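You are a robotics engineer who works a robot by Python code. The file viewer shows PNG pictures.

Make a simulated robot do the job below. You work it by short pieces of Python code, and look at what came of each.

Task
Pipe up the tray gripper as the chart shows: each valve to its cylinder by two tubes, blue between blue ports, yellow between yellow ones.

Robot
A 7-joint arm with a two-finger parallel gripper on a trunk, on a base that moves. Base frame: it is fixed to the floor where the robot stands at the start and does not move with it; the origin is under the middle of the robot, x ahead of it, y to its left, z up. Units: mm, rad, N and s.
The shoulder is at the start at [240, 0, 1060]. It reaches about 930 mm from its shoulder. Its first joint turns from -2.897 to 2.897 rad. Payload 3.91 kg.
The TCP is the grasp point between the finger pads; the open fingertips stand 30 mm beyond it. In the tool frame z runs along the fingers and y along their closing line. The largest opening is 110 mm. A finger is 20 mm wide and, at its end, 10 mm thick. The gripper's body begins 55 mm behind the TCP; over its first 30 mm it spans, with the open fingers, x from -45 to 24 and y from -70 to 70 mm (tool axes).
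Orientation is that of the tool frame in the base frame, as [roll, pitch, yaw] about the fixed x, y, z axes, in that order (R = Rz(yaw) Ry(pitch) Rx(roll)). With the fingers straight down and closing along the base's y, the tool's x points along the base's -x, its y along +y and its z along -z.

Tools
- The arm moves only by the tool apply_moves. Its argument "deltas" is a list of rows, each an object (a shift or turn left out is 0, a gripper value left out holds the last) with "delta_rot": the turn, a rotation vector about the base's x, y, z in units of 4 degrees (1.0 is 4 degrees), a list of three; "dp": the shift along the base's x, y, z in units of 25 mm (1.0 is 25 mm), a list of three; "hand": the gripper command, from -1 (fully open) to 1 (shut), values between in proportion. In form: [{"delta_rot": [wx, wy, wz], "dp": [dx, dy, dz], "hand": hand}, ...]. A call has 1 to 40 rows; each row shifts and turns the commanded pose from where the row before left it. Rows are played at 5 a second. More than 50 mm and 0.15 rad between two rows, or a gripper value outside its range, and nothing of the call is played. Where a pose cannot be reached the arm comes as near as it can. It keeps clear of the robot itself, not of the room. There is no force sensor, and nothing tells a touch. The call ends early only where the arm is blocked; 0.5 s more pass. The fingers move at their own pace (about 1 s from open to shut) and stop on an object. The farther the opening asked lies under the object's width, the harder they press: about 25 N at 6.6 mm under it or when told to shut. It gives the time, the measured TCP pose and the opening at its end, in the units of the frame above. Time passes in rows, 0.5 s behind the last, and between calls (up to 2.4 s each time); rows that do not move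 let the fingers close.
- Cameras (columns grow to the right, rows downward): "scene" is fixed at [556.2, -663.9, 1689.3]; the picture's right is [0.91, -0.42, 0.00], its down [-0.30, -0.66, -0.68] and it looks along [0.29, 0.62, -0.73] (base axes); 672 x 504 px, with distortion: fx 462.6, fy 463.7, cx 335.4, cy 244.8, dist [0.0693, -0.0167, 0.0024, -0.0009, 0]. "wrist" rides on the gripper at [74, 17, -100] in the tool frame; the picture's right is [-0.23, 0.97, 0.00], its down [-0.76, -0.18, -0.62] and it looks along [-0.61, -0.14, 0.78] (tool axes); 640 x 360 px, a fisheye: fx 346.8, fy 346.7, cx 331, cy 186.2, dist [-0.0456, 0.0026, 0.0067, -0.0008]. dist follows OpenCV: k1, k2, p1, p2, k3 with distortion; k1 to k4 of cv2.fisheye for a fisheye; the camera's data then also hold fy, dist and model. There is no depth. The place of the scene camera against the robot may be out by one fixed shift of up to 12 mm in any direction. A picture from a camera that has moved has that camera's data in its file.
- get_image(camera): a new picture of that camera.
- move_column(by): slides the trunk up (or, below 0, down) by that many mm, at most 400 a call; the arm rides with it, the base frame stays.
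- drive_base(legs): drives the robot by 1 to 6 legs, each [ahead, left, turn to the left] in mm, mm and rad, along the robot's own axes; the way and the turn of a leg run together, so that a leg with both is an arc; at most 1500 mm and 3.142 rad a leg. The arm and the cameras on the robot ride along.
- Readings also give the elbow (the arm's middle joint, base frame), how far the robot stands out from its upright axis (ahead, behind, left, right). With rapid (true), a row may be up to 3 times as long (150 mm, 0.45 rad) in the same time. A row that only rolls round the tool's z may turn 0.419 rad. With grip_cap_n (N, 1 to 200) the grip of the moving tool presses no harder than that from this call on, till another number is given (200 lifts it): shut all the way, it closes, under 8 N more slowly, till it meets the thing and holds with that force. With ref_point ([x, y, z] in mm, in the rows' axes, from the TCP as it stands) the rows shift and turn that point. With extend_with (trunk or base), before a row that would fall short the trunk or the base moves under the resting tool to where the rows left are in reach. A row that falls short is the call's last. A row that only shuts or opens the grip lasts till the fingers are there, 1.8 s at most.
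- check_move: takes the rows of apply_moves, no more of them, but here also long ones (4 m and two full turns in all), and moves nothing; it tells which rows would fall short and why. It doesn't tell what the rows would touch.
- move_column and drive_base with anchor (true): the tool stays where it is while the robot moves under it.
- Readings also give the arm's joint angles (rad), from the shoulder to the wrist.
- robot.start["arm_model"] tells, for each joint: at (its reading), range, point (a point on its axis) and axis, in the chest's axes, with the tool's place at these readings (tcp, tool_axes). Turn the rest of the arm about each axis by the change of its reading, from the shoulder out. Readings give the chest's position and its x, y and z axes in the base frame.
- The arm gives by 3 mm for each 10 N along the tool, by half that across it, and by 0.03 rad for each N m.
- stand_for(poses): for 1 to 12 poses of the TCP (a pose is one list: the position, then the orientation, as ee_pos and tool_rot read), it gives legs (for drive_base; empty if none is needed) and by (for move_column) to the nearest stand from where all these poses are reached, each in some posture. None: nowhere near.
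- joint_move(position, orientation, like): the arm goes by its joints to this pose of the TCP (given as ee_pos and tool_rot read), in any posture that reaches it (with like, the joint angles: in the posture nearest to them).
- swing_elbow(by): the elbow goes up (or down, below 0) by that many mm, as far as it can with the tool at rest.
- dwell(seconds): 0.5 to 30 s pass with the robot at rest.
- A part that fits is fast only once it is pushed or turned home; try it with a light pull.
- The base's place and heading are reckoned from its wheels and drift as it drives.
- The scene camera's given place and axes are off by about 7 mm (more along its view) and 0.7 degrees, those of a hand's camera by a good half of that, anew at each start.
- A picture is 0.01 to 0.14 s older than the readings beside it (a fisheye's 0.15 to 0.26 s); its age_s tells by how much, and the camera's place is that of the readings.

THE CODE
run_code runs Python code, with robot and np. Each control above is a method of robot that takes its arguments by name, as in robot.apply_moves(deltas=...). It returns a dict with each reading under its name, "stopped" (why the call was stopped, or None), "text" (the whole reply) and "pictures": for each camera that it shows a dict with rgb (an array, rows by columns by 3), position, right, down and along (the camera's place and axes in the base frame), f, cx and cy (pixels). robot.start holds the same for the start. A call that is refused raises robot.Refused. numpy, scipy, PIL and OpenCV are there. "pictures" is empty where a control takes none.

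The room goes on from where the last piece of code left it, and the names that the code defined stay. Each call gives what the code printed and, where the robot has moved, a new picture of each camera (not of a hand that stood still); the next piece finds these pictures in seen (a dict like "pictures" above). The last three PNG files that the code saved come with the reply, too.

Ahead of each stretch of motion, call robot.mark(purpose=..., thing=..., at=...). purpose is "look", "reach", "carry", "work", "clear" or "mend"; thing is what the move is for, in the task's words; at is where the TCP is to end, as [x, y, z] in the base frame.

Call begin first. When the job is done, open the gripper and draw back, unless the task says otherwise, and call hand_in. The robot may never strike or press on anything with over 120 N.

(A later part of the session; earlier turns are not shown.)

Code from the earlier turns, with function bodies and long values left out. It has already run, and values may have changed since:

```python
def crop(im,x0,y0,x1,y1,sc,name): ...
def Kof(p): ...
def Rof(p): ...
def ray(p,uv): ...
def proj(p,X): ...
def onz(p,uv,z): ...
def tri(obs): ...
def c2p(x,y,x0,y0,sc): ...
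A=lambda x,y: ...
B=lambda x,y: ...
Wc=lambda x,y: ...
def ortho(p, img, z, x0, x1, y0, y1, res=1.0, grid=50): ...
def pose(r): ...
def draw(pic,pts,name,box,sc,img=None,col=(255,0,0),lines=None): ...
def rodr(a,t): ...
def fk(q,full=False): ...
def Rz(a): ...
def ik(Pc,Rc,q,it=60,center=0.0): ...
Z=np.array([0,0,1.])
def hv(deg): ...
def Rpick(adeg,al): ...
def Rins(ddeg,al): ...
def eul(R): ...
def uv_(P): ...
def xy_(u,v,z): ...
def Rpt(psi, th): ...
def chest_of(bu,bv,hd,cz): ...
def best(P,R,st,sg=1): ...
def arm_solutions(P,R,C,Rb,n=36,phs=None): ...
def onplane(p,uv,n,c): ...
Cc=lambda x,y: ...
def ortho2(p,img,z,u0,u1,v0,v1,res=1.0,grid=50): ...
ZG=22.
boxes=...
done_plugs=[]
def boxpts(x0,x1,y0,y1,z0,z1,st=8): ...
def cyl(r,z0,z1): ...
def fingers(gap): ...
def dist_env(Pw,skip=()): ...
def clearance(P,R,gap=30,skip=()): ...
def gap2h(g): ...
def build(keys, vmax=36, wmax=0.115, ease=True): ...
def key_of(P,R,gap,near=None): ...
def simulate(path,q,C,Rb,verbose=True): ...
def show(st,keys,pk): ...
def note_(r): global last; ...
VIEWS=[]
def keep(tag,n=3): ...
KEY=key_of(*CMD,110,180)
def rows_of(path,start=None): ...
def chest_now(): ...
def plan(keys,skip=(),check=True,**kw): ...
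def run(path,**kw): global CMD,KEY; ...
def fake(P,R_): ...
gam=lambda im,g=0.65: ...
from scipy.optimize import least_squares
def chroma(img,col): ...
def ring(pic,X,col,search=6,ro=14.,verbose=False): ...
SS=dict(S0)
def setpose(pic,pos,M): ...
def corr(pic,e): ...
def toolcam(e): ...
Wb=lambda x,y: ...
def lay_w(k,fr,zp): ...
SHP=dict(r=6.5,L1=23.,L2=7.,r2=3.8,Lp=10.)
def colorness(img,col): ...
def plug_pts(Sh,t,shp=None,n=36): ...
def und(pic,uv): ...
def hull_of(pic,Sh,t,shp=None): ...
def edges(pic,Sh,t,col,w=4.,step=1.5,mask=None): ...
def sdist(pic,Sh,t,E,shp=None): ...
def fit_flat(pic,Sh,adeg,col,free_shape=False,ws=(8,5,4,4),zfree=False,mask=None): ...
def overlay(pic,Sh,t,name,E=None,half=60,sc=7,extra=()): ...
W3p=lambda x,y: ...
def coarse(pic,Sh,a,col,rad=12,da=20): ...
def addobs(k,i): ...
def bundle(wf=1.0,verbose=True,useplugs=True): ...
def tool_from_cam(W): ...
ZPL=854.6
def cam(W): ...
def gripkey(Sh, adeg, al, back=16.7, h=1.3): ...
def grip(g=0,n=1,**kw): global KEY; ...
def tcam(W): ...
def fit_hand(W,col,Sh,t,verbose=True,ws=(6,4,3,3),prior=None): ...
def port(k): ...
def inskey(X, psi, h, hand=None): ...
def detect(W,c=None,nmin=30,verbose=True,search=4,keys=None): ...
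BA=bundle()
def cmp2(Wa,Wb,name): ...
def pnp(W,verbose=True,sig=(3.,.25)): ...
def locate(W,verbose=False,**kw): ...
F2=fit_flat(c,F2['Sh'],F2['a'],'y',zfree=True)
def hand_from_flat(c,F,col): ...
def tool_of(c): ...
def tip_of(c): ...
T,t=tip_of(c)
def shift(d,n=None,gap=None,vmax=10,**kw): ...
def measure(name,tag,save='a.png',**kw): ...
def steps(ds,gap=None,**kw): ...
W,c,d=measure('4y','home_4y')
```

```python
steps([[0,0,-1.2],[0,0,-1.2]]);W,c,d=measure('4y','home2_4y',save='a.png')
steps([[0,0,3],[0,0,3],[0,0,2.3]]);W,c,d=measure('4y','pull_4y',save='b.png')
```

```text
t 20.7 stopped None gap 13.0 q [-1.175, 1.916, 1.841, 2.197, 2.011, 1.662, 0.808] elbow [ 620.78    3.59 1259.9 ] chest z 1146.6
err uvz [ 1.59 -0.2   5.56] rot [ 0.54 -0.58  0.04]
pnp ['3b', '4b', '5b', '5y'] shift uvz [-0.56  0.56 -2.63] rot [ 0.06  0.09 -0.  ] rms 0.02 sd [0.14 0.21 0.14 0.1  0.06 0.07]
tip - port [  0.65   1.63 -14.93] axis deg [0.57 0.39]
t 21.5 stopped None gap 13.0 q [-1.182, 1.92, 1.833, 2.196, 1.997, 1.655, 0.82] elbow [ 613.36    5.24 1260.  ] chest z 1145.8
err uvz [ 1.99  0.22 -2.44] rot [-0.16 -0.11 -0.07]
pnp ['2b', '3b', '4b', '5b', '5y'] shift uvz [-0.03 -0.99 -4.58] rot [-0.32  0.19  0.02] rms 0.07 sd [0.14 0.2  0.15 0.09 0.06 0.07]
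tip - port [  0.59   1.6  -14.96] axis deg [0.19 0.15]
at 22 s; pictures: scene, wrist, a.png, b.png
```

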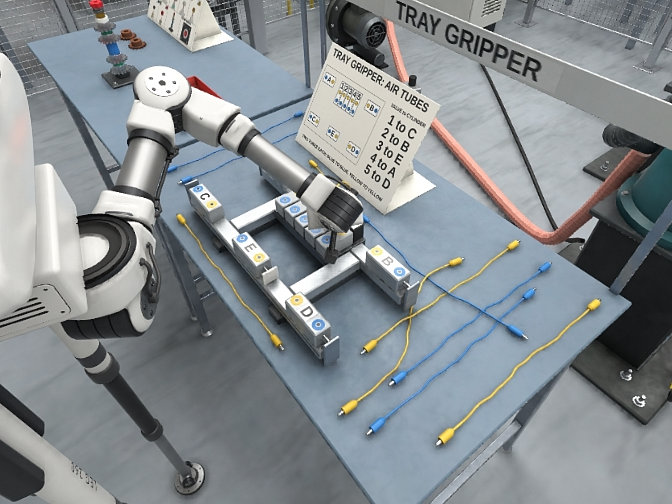

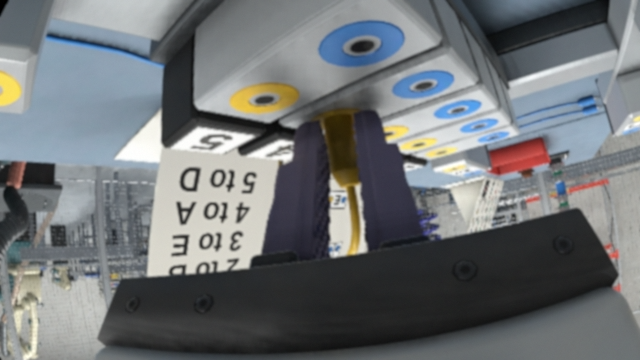

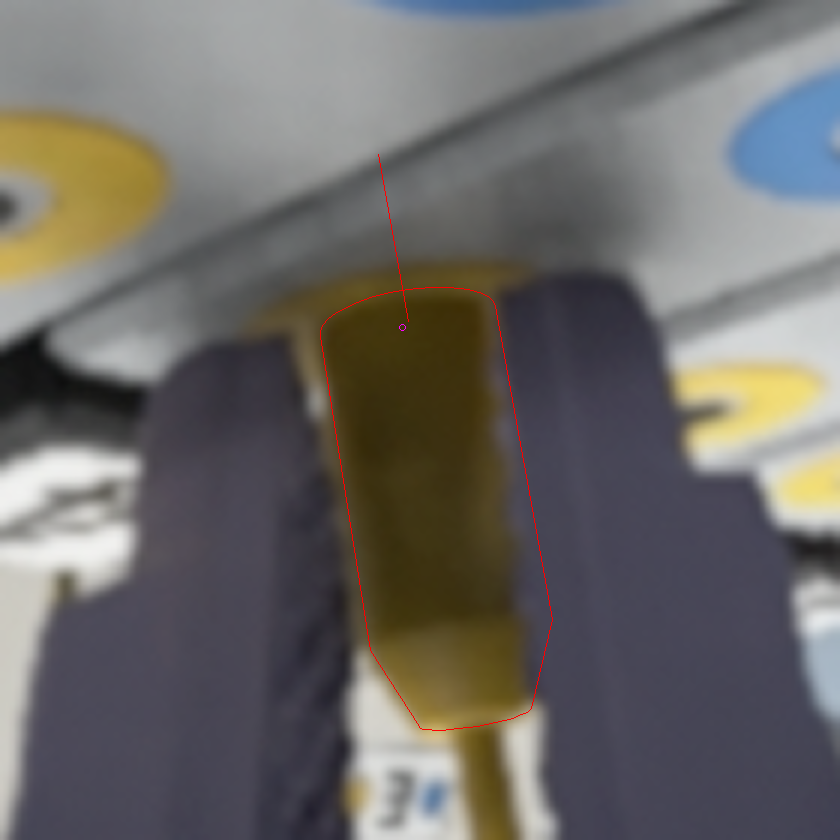

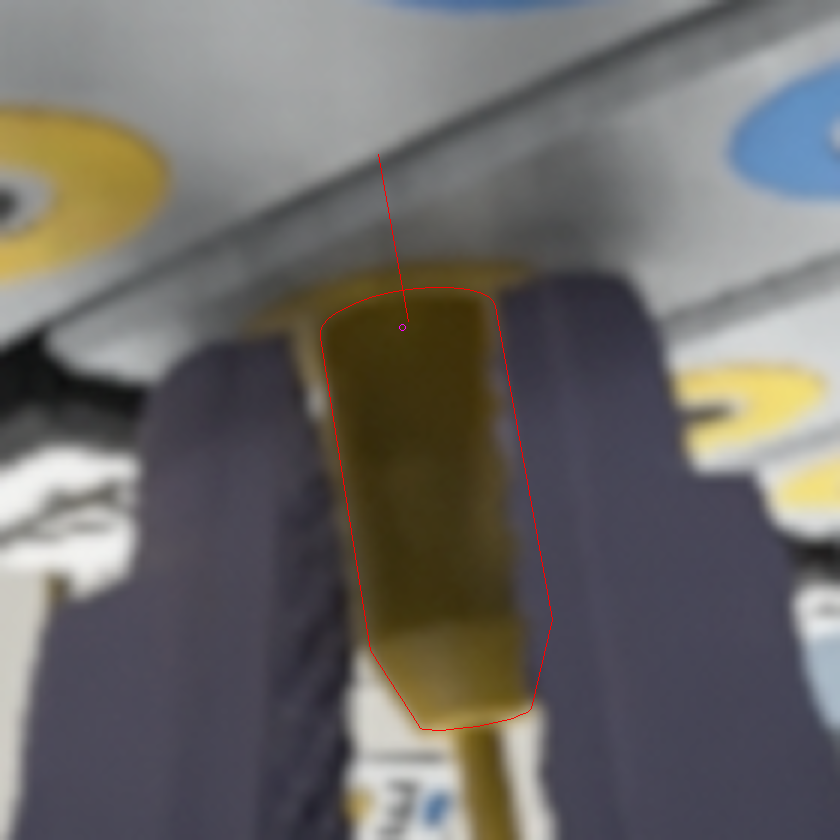

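```python
robot.mark(purpose='clear',thing='yellow tube end in valve 4',at=[float(x) for x in xy_(870,-110,1100)])
steps([[0,0,-1.5,24],[0,0,0,24],[0,0,0,24]])
done_plugs.append('4y')
k=np.array(KEY);b=uv_(-Rpt(k[3],k[4])[:,2])
path=plan([[*(k[:3]+b*22+[0,0,4]),240,k[4],26],[*(k[:3]+b*45+[0,0,45]),246,36,34],[880,-90,1090,310,0,40]],skip=('p4y',))
r=run(path);W=keep('way2')
def scene(n=3):
    d=dict(SS);d['rgb']=np.mean([robot.get_image(camera='scene')['pictures']['scene']['rgb'].astype(float) for i in range(n)],0).round().astype(np.uint8);return corr(d,BA['es'])
Sc=scene();crop(Sc['rgb'],240,120,460,290,5,'a.png')
```

```text
t 22.2 stopped None gap 23.8 q [-1.185, 1.922, 1.829, 2.203, 1.997, 1.655, 0.819] elbow [ 614.12    6.29 1262.4 ] chest z 1147.8
err uvz [0.17 0.34 0.76] rot [-0.3  -0.2  -0.13]
16 rows; clearance {'body': (63.4, 'B', 0), 'conn': (74.0, 'p4y', 0), 'flange': (118.1, 'B', 0), 'cam': (60.1, 'D', 0), 'wrist': (137.1, 'D', 0), 'fing': (-0.4, 'p4y', 0)}
sim err 0.0 worst margin (0.19, 2, 2) q [-1.41  1.88  1.42  1.62  1.25  1.7   0.38] elbow [ 551.07   49.64 1261.15]
check: every row is in reach
t 26.3 stopped None gap 40.1 q [-1.403, 1.868, 1.412, 1.62, 1.264, 1.71, 0.374] elbow [ 552.43   51.8  1257.4 ] chest z 1147.2
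err uvz [-0.61 -1.25  0.2 ] rot [-0.05  0.18 -0.03]
at 26 s; pictures: scene, wrist, a.png
```

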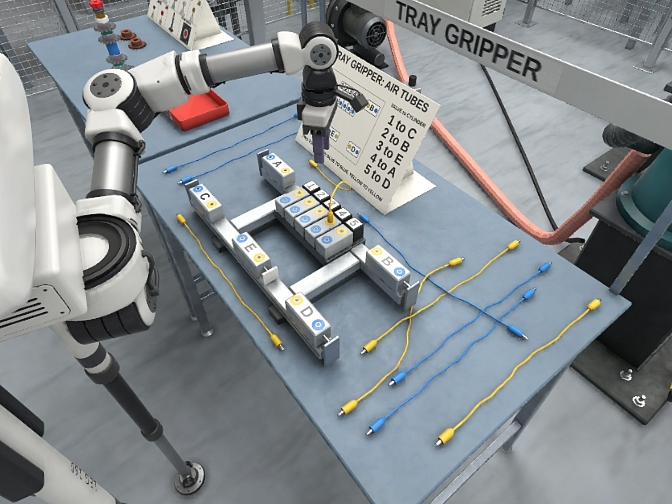

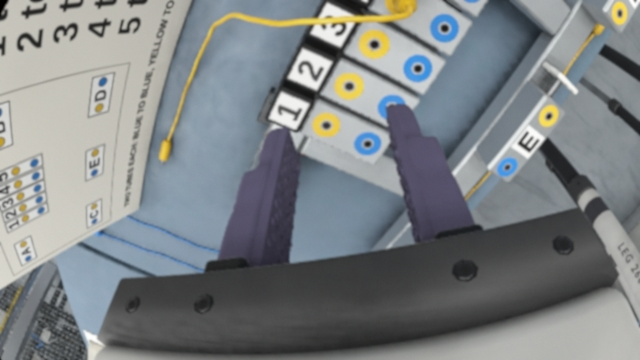

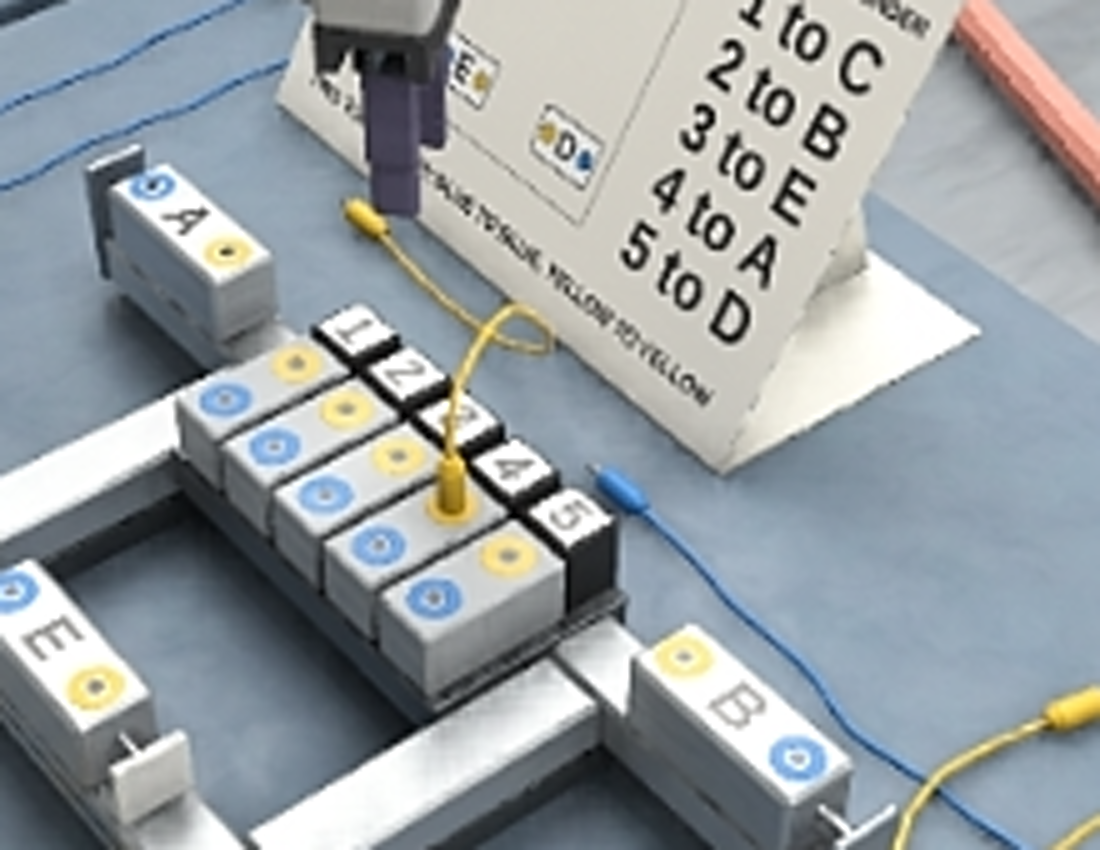

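```python
c=locate(W)
def find_plug(c,px,col,adeg,z=None,da=25,**kw):
    z=z or ZPL;C_=onz(c,px,z);a=adeg+13.3;Sh,a=coarse(c,C_+15*hv(a),a,col,rad=4.5,da=da)
    F=fit_flat(c,Sh,a,col,ws=(4,3,3),**kw);print('plug shoulder',uv_(F['Sh']),'a %.1f'%(F['a']-13.3),'rms %.2f'%F['rms'],len(F['E']));return F
F=find_plug(cam(W),(165,151),'y',85);F=find_plug(c,(165,151),'y',85);Fs=find_plug(Sc,(313,163),'y',85)
def curve3d(ca,pa,cb,pb):
    pb=np.array(pb,float);L=np.r_[0,np.cumsum(np.linalg.norm(np.diff(pb,axis=0),axis=1))];ss=np.linspace(0,L[-1],400)
    Q=np.c_[np.interp(ss,L,pb[:,0]),np.interp(ss,L,pb[:,1])];Db=ray(cb,Q);base=cb['position']-ca['position']
    for uv in pa:
        d=ray(ca,uv);n=np.cross(d,base);e=Db@n;js=np.where(e[:-1]*e[1:]<=0)[0]
        print(np.round(uv),[uv_(tri([(ca,uv),(cb,Q[j])])[0]).round().tolist() for j in js])
Sx=lambda x,y:c2p(x,y,240,120,5)
curve3d(c,[(380,16),(350,18),(320,21),(290,23),(260,20),(235,16),(215,25),(203,50),(188,85),(172,135)],Sc,[Sx(*q) for q in[(450,455),(454,400),(465,365),(485,330),(510,310),(530,312),(548,335),(545,350),(510,345),(465,322),(425,280),(385,232)]])
```

```text
pnp ['Dy', 'Eb', 'Ey', '1b', '1y', '2b', '2y', '3b', '3y', '4b'] shift uvz [ 2.09  0.98 -3.4 ] rot [-0.17  0.42  0.29] rms 0.11 sd [0.53 0.63 0.41 0.11 0.1  0.06]
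plug shoulder [1015.37  156.    854.6 ] a 87.7 rms 0.05 37
plug shoulder [1012.78  152.52  854.6 ] a 87.5 rms 0.11 37
plug shoulder [1019.42  151.21  854.6 ] a 89.3 rms 0.10 18
[380  16] [[881.0, -138.0, 1028.0]]
[350  18] [[892.0, -128.0, 1014.0]]
[320  21] [[900.0, -100.0, 915.0], [904.0, -112.0, 980.0], [905.0, -116.0, 997.0]]
[290  23] [[921.0, -103.0, 981.0], [921.0, -102.0, 977.0]]
[260  20] [[941.0, -96.0, 977.0], [943.0, -89.0, 951.0]]
[235  16] [[961.0, -87.0, 958.0], [966.0, -79.0, 929.0]]
[215  25] [[978.0, -68.0, 936.0], [985.0, -58.0, 905.0]]
[203  50] [[986.0, -32.0, 909.0], [992.0, -22.0, 883.0]]
[188  85] [[1000.0, 31.0, 866.0]]
[172 135] [[1000.0, 92.0, 882.0]]
at 26 s; pictures: none, as the robot has not moved
```

```python
for w in VIEWS:
    if w['tag'] in('in_4y','home_4y','home2_4y','pull_4y'): w['obs']={}
B0=bundle(0.0);print(B0['ev']);B1=bundle();print(B1['ev'])
fr=BA['fr'][1]
for al in(47,40,35):
  for dy in(0,-10,-15,-20,-25,-30):
    k=gripkey(F['Sh']+[2,2,0],F['a']+dy,al);R_=Rpt(88+dy,-al);print(al,dy,clearance(xy_(*k)-ZG*R_[:,2],R_,34))
```

```text
cam [-5.08 -2.06  1.59  0.05 -0.14  0.08] sd [0.92 1.06 0.96 0.08 0.11 0.1 ] 
scene [ 6.01 -3.88  2.08 -0.36 -0.23  0.18] 
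zp 939.67 (1.16) zplug 855.59 (1.20) 
frames [[ 0.97 -1.53 -0.15]
 [-1.89  2.61 -0.34]] fp [-0.  0. -0.] camT [ 75.36  11.89 -98.28]
{'start': 0.28, 'drive1': 0.15, 'way1': 0.22, 'pre_4y': 0.09, 'near_4y': 0.12, 'way2': 0.14, 'scene': 0.12, 'fing': 4.12}
[[-0.04  0.14 -0.34  0.   -0.05 -0.03]
 [-0.41  0.17 -0.4  -0.01 -0.04  0.03]
 [-0.53  0.25 -1.18  0.03 -0.05 -0.13]
 [ 0.05  0.44 -0.08 -0.01  0.01  0.03]
 [ 0.12 -0.84  0.53 -0.    0.01 -0.04]
 [-0.23  0.19  0.72 -0.    0.01  0.  ]
 [ 0.88 -0.92  0.8   0.01  0.16  0.18]]
cam [-3.48 -0.53  1.85  0.08 -0.06  0.05] sd [0.31 0.45 0.79 0.08 0.11 0.09] 
scene [ 7.63 -5.98  3.25 -0.36 -0.3   0.18] 
zp 940.67 (0.92) zplug 856.29 (1.08) 
frames [[ 2.48 -0.06 -0.12]
 [-2.95  3.83 -0.26]] fp [ 0.04 -0.58  1.11] camT [ 73.67  13.14 -99.03]
{'start': 0.29, 'drive1': 0.17, 'way1': 0.2, 'pre_4y': 0.1, 'near_4y': 0.12, 'way2': 0.16, 'scene': 0.13, 'fing': 0.39}
[[-0.07  0.15 -0.4  -0.01 -0.06 -0.03]
 [-1.34 -0.5  -1.27  0.05 -0.04 -0.02]
 [-0.95 -0.18 -1.81  0.06 -0.04 -0.16]
 [-0.65  0.39 -0.73  0.01 -0.06  0.02]
 [ 0.1  -1.48  0.52 -0.01  0.01 -0.03]
 [-0.24 -0.42  0.72 -0.    0.    0.02]
 [-0.2  -0.36  0.7  -0.01  0.09  0.12]]
47 0 {'body': (-9.5, 'chart'), 'conn': (11.2, 'chart'), 'flange': (43.2, 'chart'), 'cam': (67.0, 'chart'), 'wrist': (48.1, 'chart'), 'fing': (1.3, 'table')}
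47 -10 {'body': (5.1, 'chart'), 'conn': (27.4, 'chart'), 'flange': (34.5, 'sol'), 'cam': (73.4, 'chart'), 'wrist': (25.7, 'sol'), 'fing': (1.3, 'table')}
47 -15 {'body': (7.7, 'A'), 'conn': (33.7, 'table'), 'flange': (24.2, 'sol'), 'cam': (76.9, 'chart'), 'wrist': (16.6, 'sol'), 'fing': (1.3, 'table')}
47 -20 {'body': (-3.1, 'A'), 'conn': (27.8, 'A'), 'flange': (16.5, 'sol'), 'cam': (80.6, 'chart'), 'wrist': (8.3, 'sol'), 'fing': (1.3, 'table')}
47 -25 {'body': (-8.9, 'A'), 'conn': (15.4, 'A'), 'flange': (12.1, 'sol'), 'cam': (84.5, 'chart'), 'wrist': (6.1, 'sol'), 'fing': (1.3, 'table')}
47 -30 {'body': (-13.0, 'A'), 'conn': (3.5, 'A'), 'flange': (6.8, 'A'), 'cam': (85.8, 'A'), 'wrist': (3.8, 'sol'), 'fing': (1.3, 'table')}
40 0 {'body': (-5.5, 'chart'), 'conn': (16.2, 'chart'), 'flange': (49.4, 'chart'), 'cam': (67.2, 'chart'), 'wrist': (57.3, 'chart'), 'fing': (1.3, 'table')}
40 -10 {'body': (8.2, 'chart'), 'conn': (31.7, 'chart'), 'flange': (49.0, 'sol'), 'cam': (70.9, 'chart'), 'wrist': (43.1, 'sol'), 'fing': (1.3, 'table')}
40 -15 {'body': (11.6, 'A'), 'conn': (39.6, 'chart'), 'flange': (41.7, 'A'), 'cam': (73.1, 'chart'), 'wrist': (35.9, 'sol'), 'fing': (1.3, 'table')}
40 -20 {'body': (4.8, 'A'), 'conn': (27.9, 'A'), 'flange': (32.7, 'A'), 'cam': (75.5, 'chart'), 'wrist': (29.9, 'sol'), 'fing': (1.3, 'table')}
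40 -25 {'body': (-1.6, 'A'), 'conn': (17.4, 'A'), 'flange': (25.2, 'A'), 'cam': (78.1, 'chart'), 'wrist': (25.8, 'sol'), 'fing': (1.3, 'table')}
40 -30 {'body': (-4.8, 'A'), 'conn': (8.7, 'A'), 'flange': (17.3, 'A'), 'cam': (80.8, 'chart'), 'wrist': (26.5, 'sol'), 'fing': (1.3, 'table')}
35 0 {'body': (-2.9, 'chart'), 'conn': (19.6, 'chart'), 'flange': (53.4, 'chart'), 'cam': (66.7, 'chart'), 'wrist': (63.1, 'chart'), 'fing': (1.3, 'table')}
35 -10 {'body': (10.1, 'chart'), 'conn': (34.4, 'chart'), 'flange': (55.8, 'A'), 'cam': (68.4, 'chart'), 'wrist': (57.3, 'sol'), 'fing': (1.3, 'table')}
35 -15 {'body': (16.2, 'A'), 'conn': (40.0, 'A'), 'flange': (47.7, 'A'), 'cam': (69.6, 'chart'), 'wrist': (50.0, 'sol'), 'fing': (1.3, 'table')}
35 -20 {'body': (9.8, 'A'), 'conn': (29.9, 'A'), 'flange': (40.5, 'A'), 'cam': (71.1, 'chart'), 'wrist': (46.8, 'sol'), 'fing': (1.3, 'table')}
35 -25 {'body': (4.2, 'A'), 'conn': (21.2, 'A'), 'flange': (33.4, 'A'), 'cam': (72.8, 'chart'), 'wrist': (42.7, 'sol'), 'fing': (1.3, 'table')}
35 -30 {'body': (0.2, 'A'), 'conn': (13.2, 'A'), 'flange': (26.9, 'A'), 'cam': (74.7, 'chart'), 'wrist': (43.3, 'A'), 'fing': (1.3, 'table')}
at 26 s; pictures: none, as the robot has not moved
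```

```python
BA=B1;ZP=BA['zp'];ZPL=856.2;ZT=849.7
SHP.update(r=6.47,L1=23.72,L2=5.93,r2=3.95,Lp=14.)
for n in boxes:
    b=list(boxes[n])
    if n=='table': b[5]=ZT
    boxes[n]=tuple(b)
F=find_plug(cam(W),(165,151),'y',87)
def gripkey(Sh,adeg,al,dy=0,back=16.3,h=1.0):
    # key whose lower finger corner is `back` behind the shoulder and h over the table; dy: hand yaw off the plug's axis
    R_=Rpt(adeg+dy-13.3,-al);corner=Sh-back*hv(adeg);corner[2]=Sh[2]-6.5+h
    return uv_(corner-R_@np.array([-10,0,30.])+ZG*R_[:,2])
k=gripkey(F['Sh'],F['a'],41,-14);ps=F['a']-13.3-14+360;print(k,ps)
robot.mark(purpose='reach',thing='free end of the yellow tube from valve 4',at=[float(x) for x in xy_(*k)])
path=plan([[955,60,1050,385,-15,36],[995,125,965,ps-4,-35,34],[k[0]-2,k[1]-4,k[2]+38,ps,-41,32]])
```

```text
plug shoulder [1014.15  154.07  856.2 ] a 87.9 rms 0.04 36
[1014.17  139.99  863.3 ] 433.85539755674574
23 rows; clearance {'body': (22.5, 'A', 22), 'conn': (45.0, 'A', 21), 'flange': (61.0, 'sol', 22), 'cam': (91.2, 'chart', 22), 'wrist': (68.2, 'sol', 22), 'fing': (26.9, 'chart', 22)}
sim err 0.0 worst margin (0.3, 2, 2) q [-1.2   1.62  1.87  1.18  2.14  1.32 -1.67] elbow [ 620.12   24.34 1155.97]
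check: every row is in reach
at 26 s; pictures: scene, wrist
```

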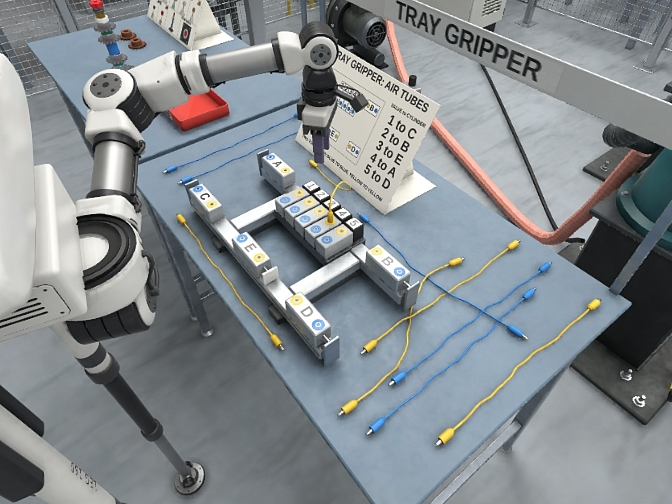

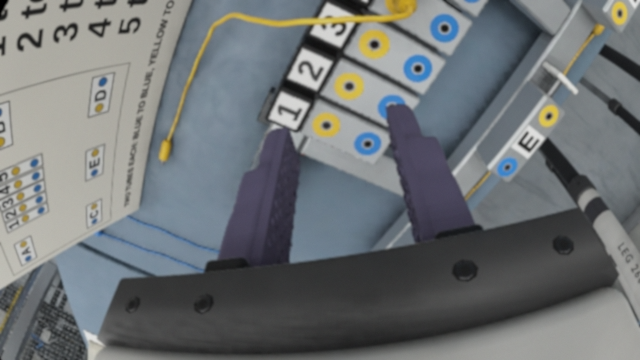

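```python
r=run(path)
def look_plug(F,col,tag,rad=6,da=10,save='a.png'):
    W=keep(tag);c=cam(W);Sh,a=coarse(c,F['Sh'],F['a'],col,rad=rad,da=da)
    G=fit_flat(c,Sh,a,col,ws=(5,4,3,3),zfree=True);print('plug shoulder',uv_(G['Sh']),'a %.1f'%(G['a']-13.3),'rms %.2f'%G['rms'],len(G['E']))
    print('hand key',np.round(key_of(*tool_of(c),KEY[5],KEY[3]),2),'cmd',np.round(KEY,2))
    if save: overlay(c,G['Sh'],hv(G['a']),save,G['E'],half=70,sc=5)
    return W,c,G
W,c,G=look_plug(F,'y','pre2')
```

```text
t 31.4 stopped None gap 32.8 q [-1.169, 1.698, 1.984, 1.173, 2.037, 1.253, -1.705] elbow [ 625.32   15.87 1176.6 ] chest z 1147.2
err uvz [ 0.79  1.27 -0.  ] rot [-0.03 -0.02  0.03]
plug shoulder [1012.88  153.86  858.62] a 88.8 rms 0.09 96
hand key [1012.54  136.33  902.1   433.83  -40.96   32.  ] cmd [1012.17  135.99  901.3   433.86  -41.     32.  ]
at 31 s; pictures: scene, wrist, a.png
```

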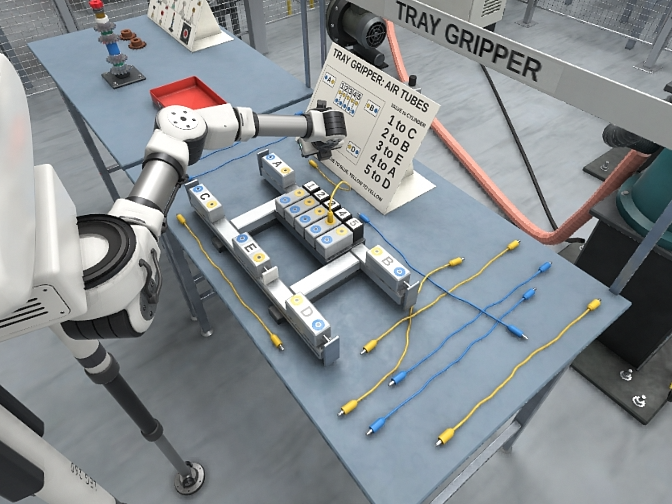

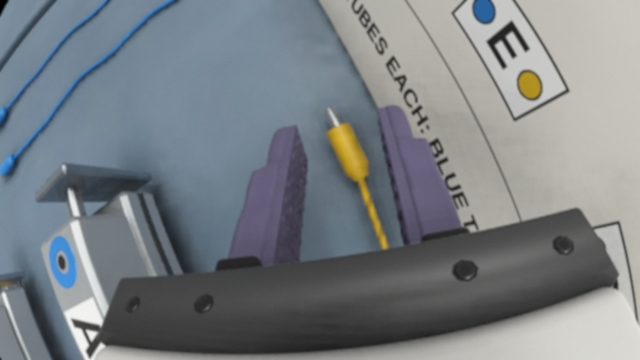

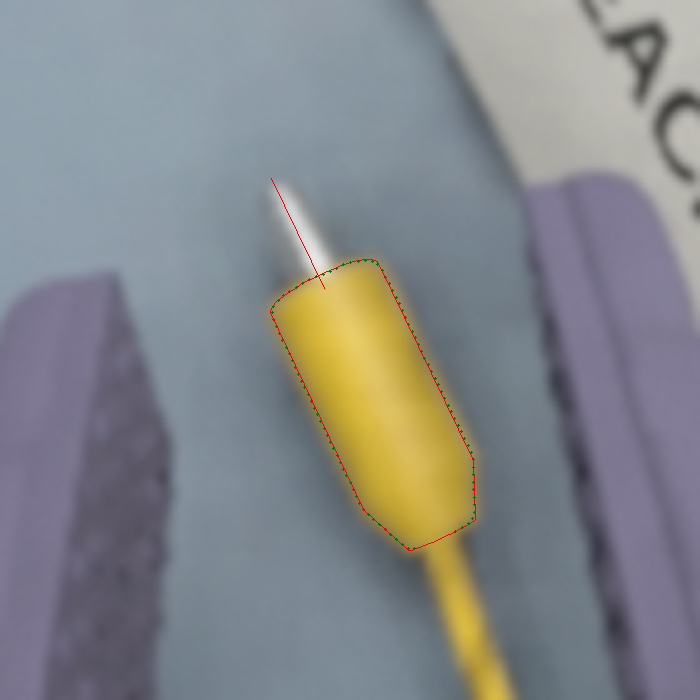

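```python
print('chart foot',[uv_(onz(c,q,ZT+1)) for q in[(322,5),(350,52),(377,103)]]);print('Ab',uv_(onz(c,(61,262),ZP)),uv_(port('Ab')))
G=fit_flat(c,np.r_[G['Sh'][:2],857.3],G['a'],'y',ws=(4,3))
k=gripkey(G['Sh'],G['a'],41,-14.5);ps=G['a']-13.3-14.5+360;print(k,ps)
path=plan([[k[0]-.4,k[1]-1.5,k[2]+16,ps,-41,29],[k[0]-.3,k[1]-.2,k[2]-.3,ps,-41,28]],vmax=14)
r=run(path);W,c,G=look_plug(G,'y','at2',rad=3)
```

```text
chart foot [array([1040.71,  234.47,  850.7 ]), array([1040.31,  194.59,  850.7 ]), array([1039.27,  158.61,  850.7 ])]
Ab [874.5  144.82 940.67] [878.17 144.38 940.67]
[1013.12  140.01  864.4 ] 434.21185422343285
5 rows; clearance {'body': (12.3, 'chart', 4), 'conn': (35.9, 'chart', 4), 'flange': (43.6, 'sol', 4), 'cam': (71.9, 'chart', 4), 'wrist': (38.6, 'sol', 4), 'fing': (1.8, 'table', 4)}
sim err 0.0 worst margin (0.48, 2, 0) q [-1.16  1.61  1.96  1.13  2.12  1.24 -1.71] elbow [ 628.84   16.84 1147.28]
check: every row is in reach
t 32.7 stopped None gap 28.9 q [-1.147, 1.639, 2.012, 1.124, 2.07, 1.218, -1.728] elbow [ 630.93   11.77 1154.7 ] chest z 1147.3
err uvz [0.68 0.52 2.  ] rot [ 0.02 -0.16  0.13]
plug shoulder [1013.87  152.65  856.3 ] a 88.8 rms 0.09 120
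hand key [1014.48  138.59  864.98  434.3   -41.03   28.  ] cmd [1012.82  139.81  864.1   434.21  -41.     28.  ]
at 33 s; pictures: scene, wrist, a.png
```

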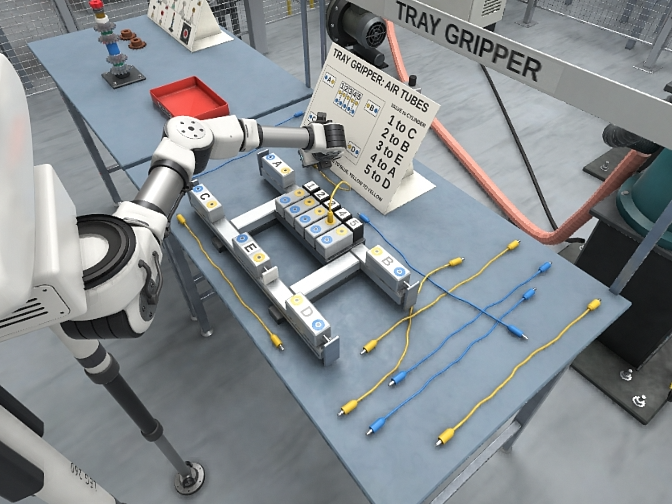

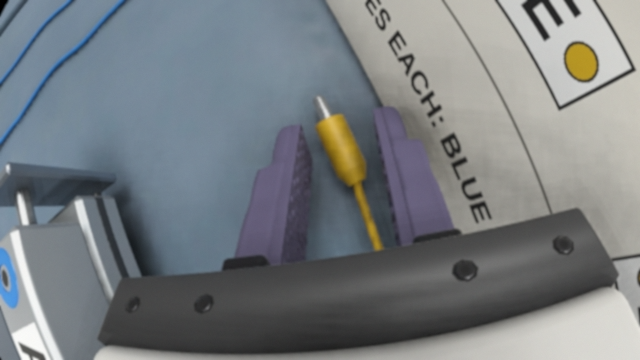

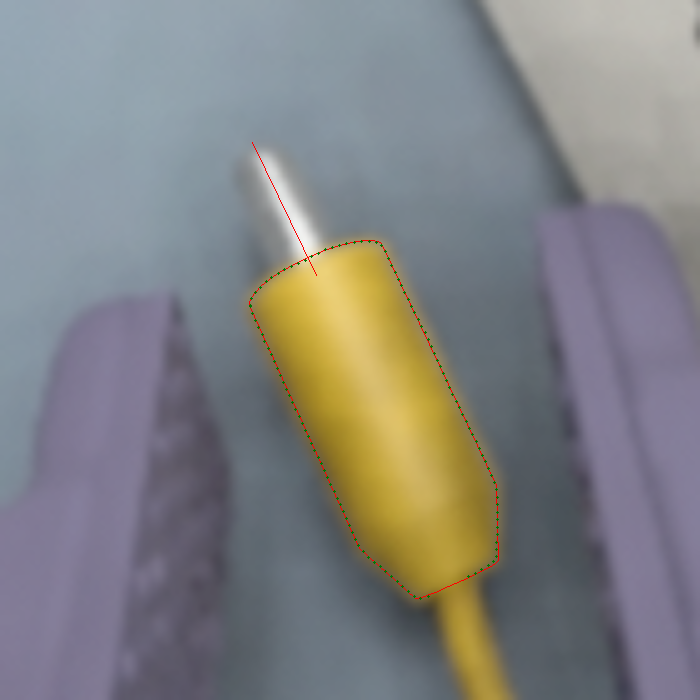

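```python
def hand_from_flat(c,F,col):
    tc=toolcam(BA['e']);M=Rof(tc)@Rof(c).T
    Sh=tc['position']+M@(F['Sh']-c['position']);t=M@hv(F['a']);up=M@Z
    th=np.cross([0,1,0],up);th*=np.sign(th@t)/np.linalg.norm(th)
    C_=Sh-17*t;Sh=C_*[1,0,1]+17*th
    return dict(Sh=Sh,t=th,col=col)
def hand_info(H):
    t=H['t'];n=np.array([t[2],0,-t[0]]);lc=np.array([-10,0,30.])-H['Sh'];uc=np.array([10,0,30.])-H['Sh']
    print('Sh',H['Sh'],'alpha %.2f'%np.degrees(np.arctan2(t[2],t[0])),'| far corner: %.1f behind, %.1f past axis | near corner %.1f behind'%(-lc@t,-lc@n,-uc@t))
def refit_hand(W,H,free_depth=False,save='b.png'):
    c=tcam(W);t=H['t'];n=np.array([t[2],0,-t[0]]);x=np.zeros(3)
    S_=lambda y:H['Sh']+y[0]*t+[0,y[1],0]+y[2]*n
    for w in(5,4,3):
        Sh=S_(x);E=edges(c,Sh,t,H['col'],w,step=1.0)
        a,b=proj(c,[Sh,Sh-30*t]);d=(b-a)/np.linalg.norm(b-a);al=(E-a)@d/np.linalg.norm(b-a);lat=(E-a)@np.array([d[1],-d[0]])
        E=E[~((lat>9)&(al>-.02)&(al<.9))]
        f=least_squares(lambda y:np.r_[sdist(c,S_(y),t,E),y[1]*.5,y[2]*(.05 if free_depth else 30)],x,loss='cauchy',f_scale=.4);x=f.x
    print('slide %.2f lateral %.2f toward camera %.2f rms %.2f n %d'%(*x,np.median(abs(f.fun)),len(E)))
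    if save: overlay(c,S_(x),t,save,E,half=60,sc=6)
    return S_(x)
H=hand_from_flat(c,G,'y');hand_info(H);Pb=tool_of(c)
steps([[-.3,-1.2,-1.2,28],[0,0,0,0]]);grip(0)
W=keep('grip2');HAND=dict(H);HAND['Sh']=H['Sh']+Pb[1].T@xy_(.3,1.2,1.2)*[1,0,1];hand_info(HAND)
print(np.round(key_of(*tool_of(cam(W)),0,KEY[3]),2))
refit_hand(W,HAND,True);Sh=refit_hand(W,HAND);HAND['Sh']=Sh*[1,0,1];HAND['W']=W;hand_info(HAND)
```

```text
Sh [ 4.79 -0.   37.67] alpha 41.03 | far corner: 16.2 behind, 3.9 past axis | near corner 1.1 behind
t 33.5 stopped None gap 12.7 q [-1.145, 1.635, 2.014, 1.126, 2.073, 1.218, -1.733] elbow [ 635.17   14.06 1154.9 ] chest z 1147.2
err uvz [ 1.74 -0.72  0.4 ] rot [ 0.02 -0.16  0.13]
t 33.8 stopped None gap 12.7 q [-1.145, 1.635, 2.014, 1.126, 2.073, 1.218, -1.733] elbow [ 635.17   14.06 1154.9 ] chest z 1147.2
Sh [ 6.52 -0.   37.58] alpha 41.03 | far corner: 17.4 behind, 5.1 past axis | near corner 2.3 behind
[1014.73  136.79  862.62  434.34  -40.92    0.  ]
slide 1.37 lateral -0.22 toward camera 1.91 rms 0.17 n 116
slide 1.82 lateral -0.44 toward camera 0.00 rms 0.28 n 115
Sh [ 7.89 -0.   38.78] alpha 41.03 | far corner: 19.3 behind, 5.1 past axis | near corner 4.2 behind
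at 34 s; pictures: scene, wrist, b.png
```

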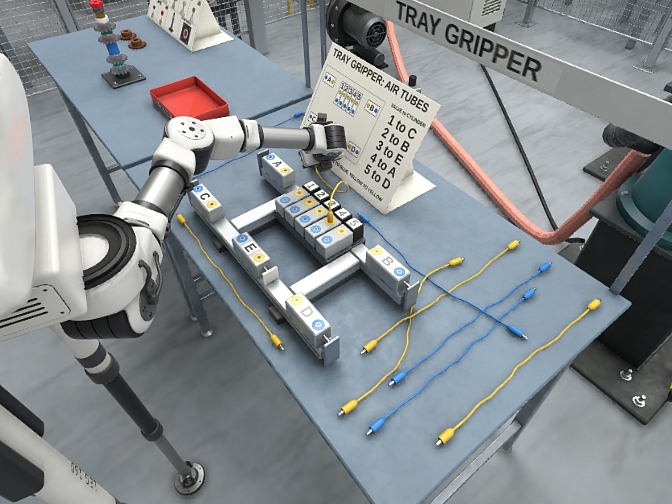

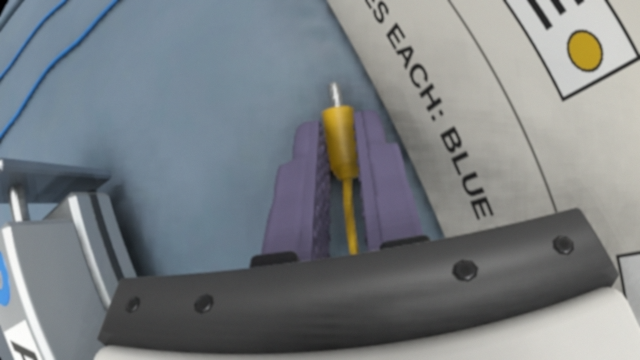

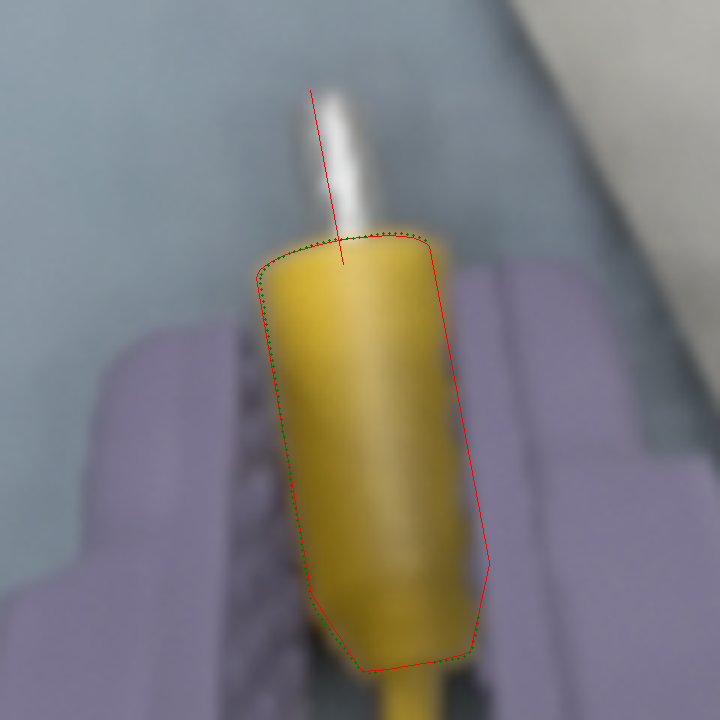

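```python
def refit_hand(W,H,wd=.3,save='b.png',wa=30):
    c=tcam(W);t0=H['t'];n=np.array([t0[2],0,-t0[0]]);n/=np.linalg.norm(n);x=np.zeros(5)
    def S_(y):
        t=t0+np.radians(y[3])*np.array([0,1,0])+np.radians(y[4])*n;t/=np.linalg.norm(t)
        return H['Sh']-17*t0+(17+y[0])*t+[0,y[1],0]+y[2]*n,t
    for w in(5,4,3):
        Sh,t=S_(x);E=edges(c,Sh,t,H['col'],w,step=1.0)
        a,b=proj(c,[Sh,Sh-30*t]);d=(b-a)/np.linalg.norm(b-a);al=(E-a)@d/np.linalg.norm(b-a);lat=(E-a)@np.array([d[1],-d[0]])
        E=E[~((lat>9)&(E[:,1]>111)&(al<.9))]
        f=least_squares(lambda y:np.r_[sdist(c,*S_(y),E),y[1]*.5,y[2]*wd,y[3]*.1,y[4]*wa],x,loss='cauchy',f_scale=.4);x=f.x
    print('slide %.2f lateral %.2f toward camera %.2f yaw %.1f tilt %.1f rms %.2f n %d'%(*x,np.median(abs(f.fun)),len(E)))
    if save: overlay(c,*S_(x),save,E,half=60,sc=6)
    return S_(x)
H=dict(HAND);H['Sh']=np.array([6.52,0,37.58]);Sh,t=refit_hand(W,H);HAND.update(Sh=Sh,t=t);hand_info(HAND)
for d in(450,465,480,495):
    k=inskey(port('Ay'),d,-15);R_=Rpt(k[3],k[4]);print(d,k,clearance(xy_(*k[:3])-ZG*R_[:,2],R_,24))
```

```text
slide 1.31 lateral -0.26 toward camera 2.17 yaw 1.7 tilt -0.0 rms 0.10 n 122
Sh [ 8.93  0.28 36.79] alpha 41.03 | far corner: 18.7 behind, 7.3 past axis | near corner 3.7 behind
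450 [877.1582426464862, 77.68347376007544, 956.1074753142375, 450, 48.96533599130621, 0] {'body': (41.8, 'A'), 'conn': (79.5, 'A'), 'flange': (81.4, 'A'), 'cam': (39.4, 'A'), 'wrist': (105.7, 'A'), 'fing': (-2.7, 'A')}
465 [875.8100059315126, 77.3236392546171, 956.1074753142375, 465, 48.96533599130621, 0] {'body': (41.8, 'A'), 'conn': (79.5, 'A'), 'flange': (81.4, 'A'), 'cam': (39.4, 'A'), 'wrist': (106.0, 'A'), 'fing': (-2.7, 'A')}
480 [874.6008412916661, 76.62711647346323, 956.1074753142375, 480, 48.96533599130621, 0] {'body': (41.8, 'A'), 'conn': (79.5, 'A'), 'flange': (87.6, 'A'), 'cam': (43.3, 'A'), 'wrist': (112.7, 'A'), 'fing': (-2.7, 'A')}
495 [873.6131512989132, 75.64137229309127, 956.1074753142375, 495, 48.96533599130621, 0] {'body': (41.8, 'A'), 'conn': (79.5, 'A'), 'flange': (100.4, 'A'), 'cam': (60.9, 'A'), 'wrist': (105.5, 'C'), 'fing': (-2.7, 'A')}
at 34 s; pictures: b.png
```

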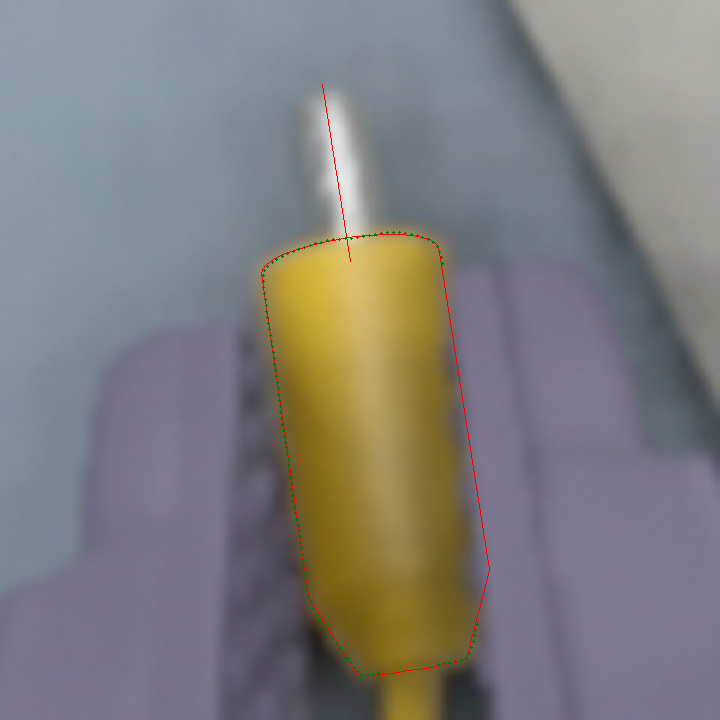

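```python
vw=lambda tag:[w for w in VIEWS if w['tag']==tag][-1]
Wp=dict(vw('pull_4y'));done_plugs.remove('4y');cp=locate(Wp,keys=['2b','3b','4b','5b','5y']);done_plugs.append('4y')
Pt,Rt=tool_of(cp);print('port in tool',Rt.T@(port('4y')-Pt),Rt.T@(-Z))
H1=dict(Sh=Rt.T@(port('4y')-Pt),t=np.array([np.cos(np.radians(47.2)),0,np.sin(np.radians(47.2))]),col='y');hand_info(H1)
refit_hand(vw('grip1'),H1,save=None);refit_hand(vw('grip1'),H1,save=None,wa=.1)
ca=cam(vw('at1'));Fa=fit_flat(ca,F2['Sh'],F2['a'],'y',zfree=True);hand_info(hand_from_flat(ca,Fa,'y'))
refit_hand(vw('grip2'),H,save=None,wa=.1);
```

```text
pnp ['2b', '3b', '4b', '5b', '5y'] shift uvz [-0.78 -1.17 -2.79] rot [-0.26  0.07 -0.06] rms 0.07 sd [0.14 0.2  0.15 0.09 0.06 0.07]
port in tool [ 4.84 -0.32 36.23] [0.68 0.   0.73]
Sh [ 4.84 -0.32 36.23] alpha 47.20 | far corner: 14.7 behind, 6.7 past axis | near corner 1.1 behind
slide 0.18 lateral 0.07 toward camera 0.43 yaw -0.1 tilt -0.0 rms 0.06 n 106
slide 0.16 lateral 0.08 toward camera 0.50 yaw -0.2 tilt -0.7 rms 0.07 n 105
Sh [ 5.14 -0.   36.42] alpha 47.20 | far corner: 15.0 behind, 6.7 past axis | near corner 1.4 behind
slide 1.31 lateral -0.26 toward camera 2.15 yaw 1.6 tilt -0.8 rms 0.11 n 122
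at 34 s; pictures: none, as the robot has not moved
```

```python
def nudge(H,dn):
    t=H['t'];n=np.array([t[2],0,-t[0]]);H['Sh']=H['Sh']+dn*n/np.linalg.norm(n)
nudge(HAND,-.6)
k=inskey(port('Ay'),488,16);print(k)
robot.mark(purpose='carry',thing='yellow tube end to yellow port of cylinder A',at=[float(x) for x in port('Ay')+[0,0,30]])
path=plan([[1011,135,900,434,-40,0],[985,118,965,442,-18,0],[915,88,1008,472,30,0],k])
if True: r=run(path);W,c,d=measure('Ay','pre_Ay',verbose=True)
```

```text
[873.6724218564979, 76.6063233378415, 987.1074753142375, 488, 48.96533599130621, 0]
19 rows; clearance {'body': (17.6, 'A', 0), 'conn': (43.9, 'A', 0), 'flange': (49.7, 'sol', 0), 'cam': (68.7, 'A', 18), 'wrist': (49.3, 'sol', 0), 'fing': (16.5, 'table', 0)}
sim err 0.0 worst margin (0.33, 6, 11) q [-1.79  1.38  1.37  1.38  1.03  1.35 -2.  ] elbow [ 426.78  102.87 1086.29]
check: every row is in reach
t 38.1 stopped None gap 12.7 q [-1.784, 1.389, 1.372, 1.372, 1.023, 1.347, -1.998] elbow [ 428.84  104.04 1090.3 ] chest z 1147.2
err uvz [ 1.4   0.99 -0.25] rot [-0.07  0.25  0.04]
Ay [322.84  52.18] [ 0.91 -1.89  0.  ] 12.38 48 0.11 True
Dy [ 63.5 195.1] [ 0.07 -5.37  0.  ] 13.28 26 0.41 False
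Db [ 75.6  200.06] [ 2.13 -4.68  0.  ] 12.81 20 0.33 False
Ey [ 29.61 177.04] [2.92 1.96 0.  ] 12.42 36 0.38 False
1b [167.01 121.9 ] [ 0.85 -1.35  0.  ] 12.84 48 0.27 True
1y [228.43 117.01] [ 1.19 -0.51  0.  ] 13.24 48 0.34 True
2b [164.23 138.55] [0.52 0.12 0.  ] 12.52 41 0.41 False
2y [216.88 133.81] [0.99 0.41 0.  ] 13.23 41 0.45 False
3b [162.53 151.27] [0.39 0.59 0.  ] 12.45 35 0.55 False
3y [207.81 146.48] [0.2  1.83 0.  ] 12.5 35 0.56 False
4b [161.83 161.62] [ 0.83 -1.89  0.  ] 12.21 30 0.45 False
5b [161.09 169.45] [ 0.92 -2.57  0.  ] 12.37 28 0.48 False
Ay [322.87  52.14] [-0.  0.  0.] 12.37 48 0.14 True
Dy [ 63.37 194.01] [-2.73 -3.53  0.  ] 13.07 27 0.39 False
Ey [ 29.53 177.  ] [0.32 2.18 0.  ] 12.45 34 0.37 False
1b [166.97 121.9 ] [-0.12 -0.06  0.  ] 12.97 48 0.32 True
1y [228.45 117.01] [0.37 0.17 0.  ] 13.4 48 0.41 False
2b [164.22 138.45] [-0.64  0.58  0.  ] 12.52 40 0.4 False
2y [216.86 133.77] [ 0.1  -0.01  0.  ] 13.38 41 0.49 False
3b [162.54 151.19] [-0.96 -0.44  0.  ] 12.46 32 0.47 False
3y [207.82 146.43] [-0.7  -0.06  0.  ] 12.59 33 0.48 False
4b [161.8  161.18] [-0.82 -3.04  0.  ] 12.33 31 0.55 False
5b [161.   168.92] [-1.01 -4.89  0.  ] 12.28 19 0.34 False
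pnp ['Ay', '1b'] shift uvz [-0.82  1.85 -0.07] rot [-0.02  0.01 -0.08] rms 0.01 sd [0.67 0.77 0.73 0.23 0.21 0.15]
tip - port [ 1.15  1.69 15.66] axis deg [1.02 1.01]
at 38 s; pictures: scene, wrist, a.png
```

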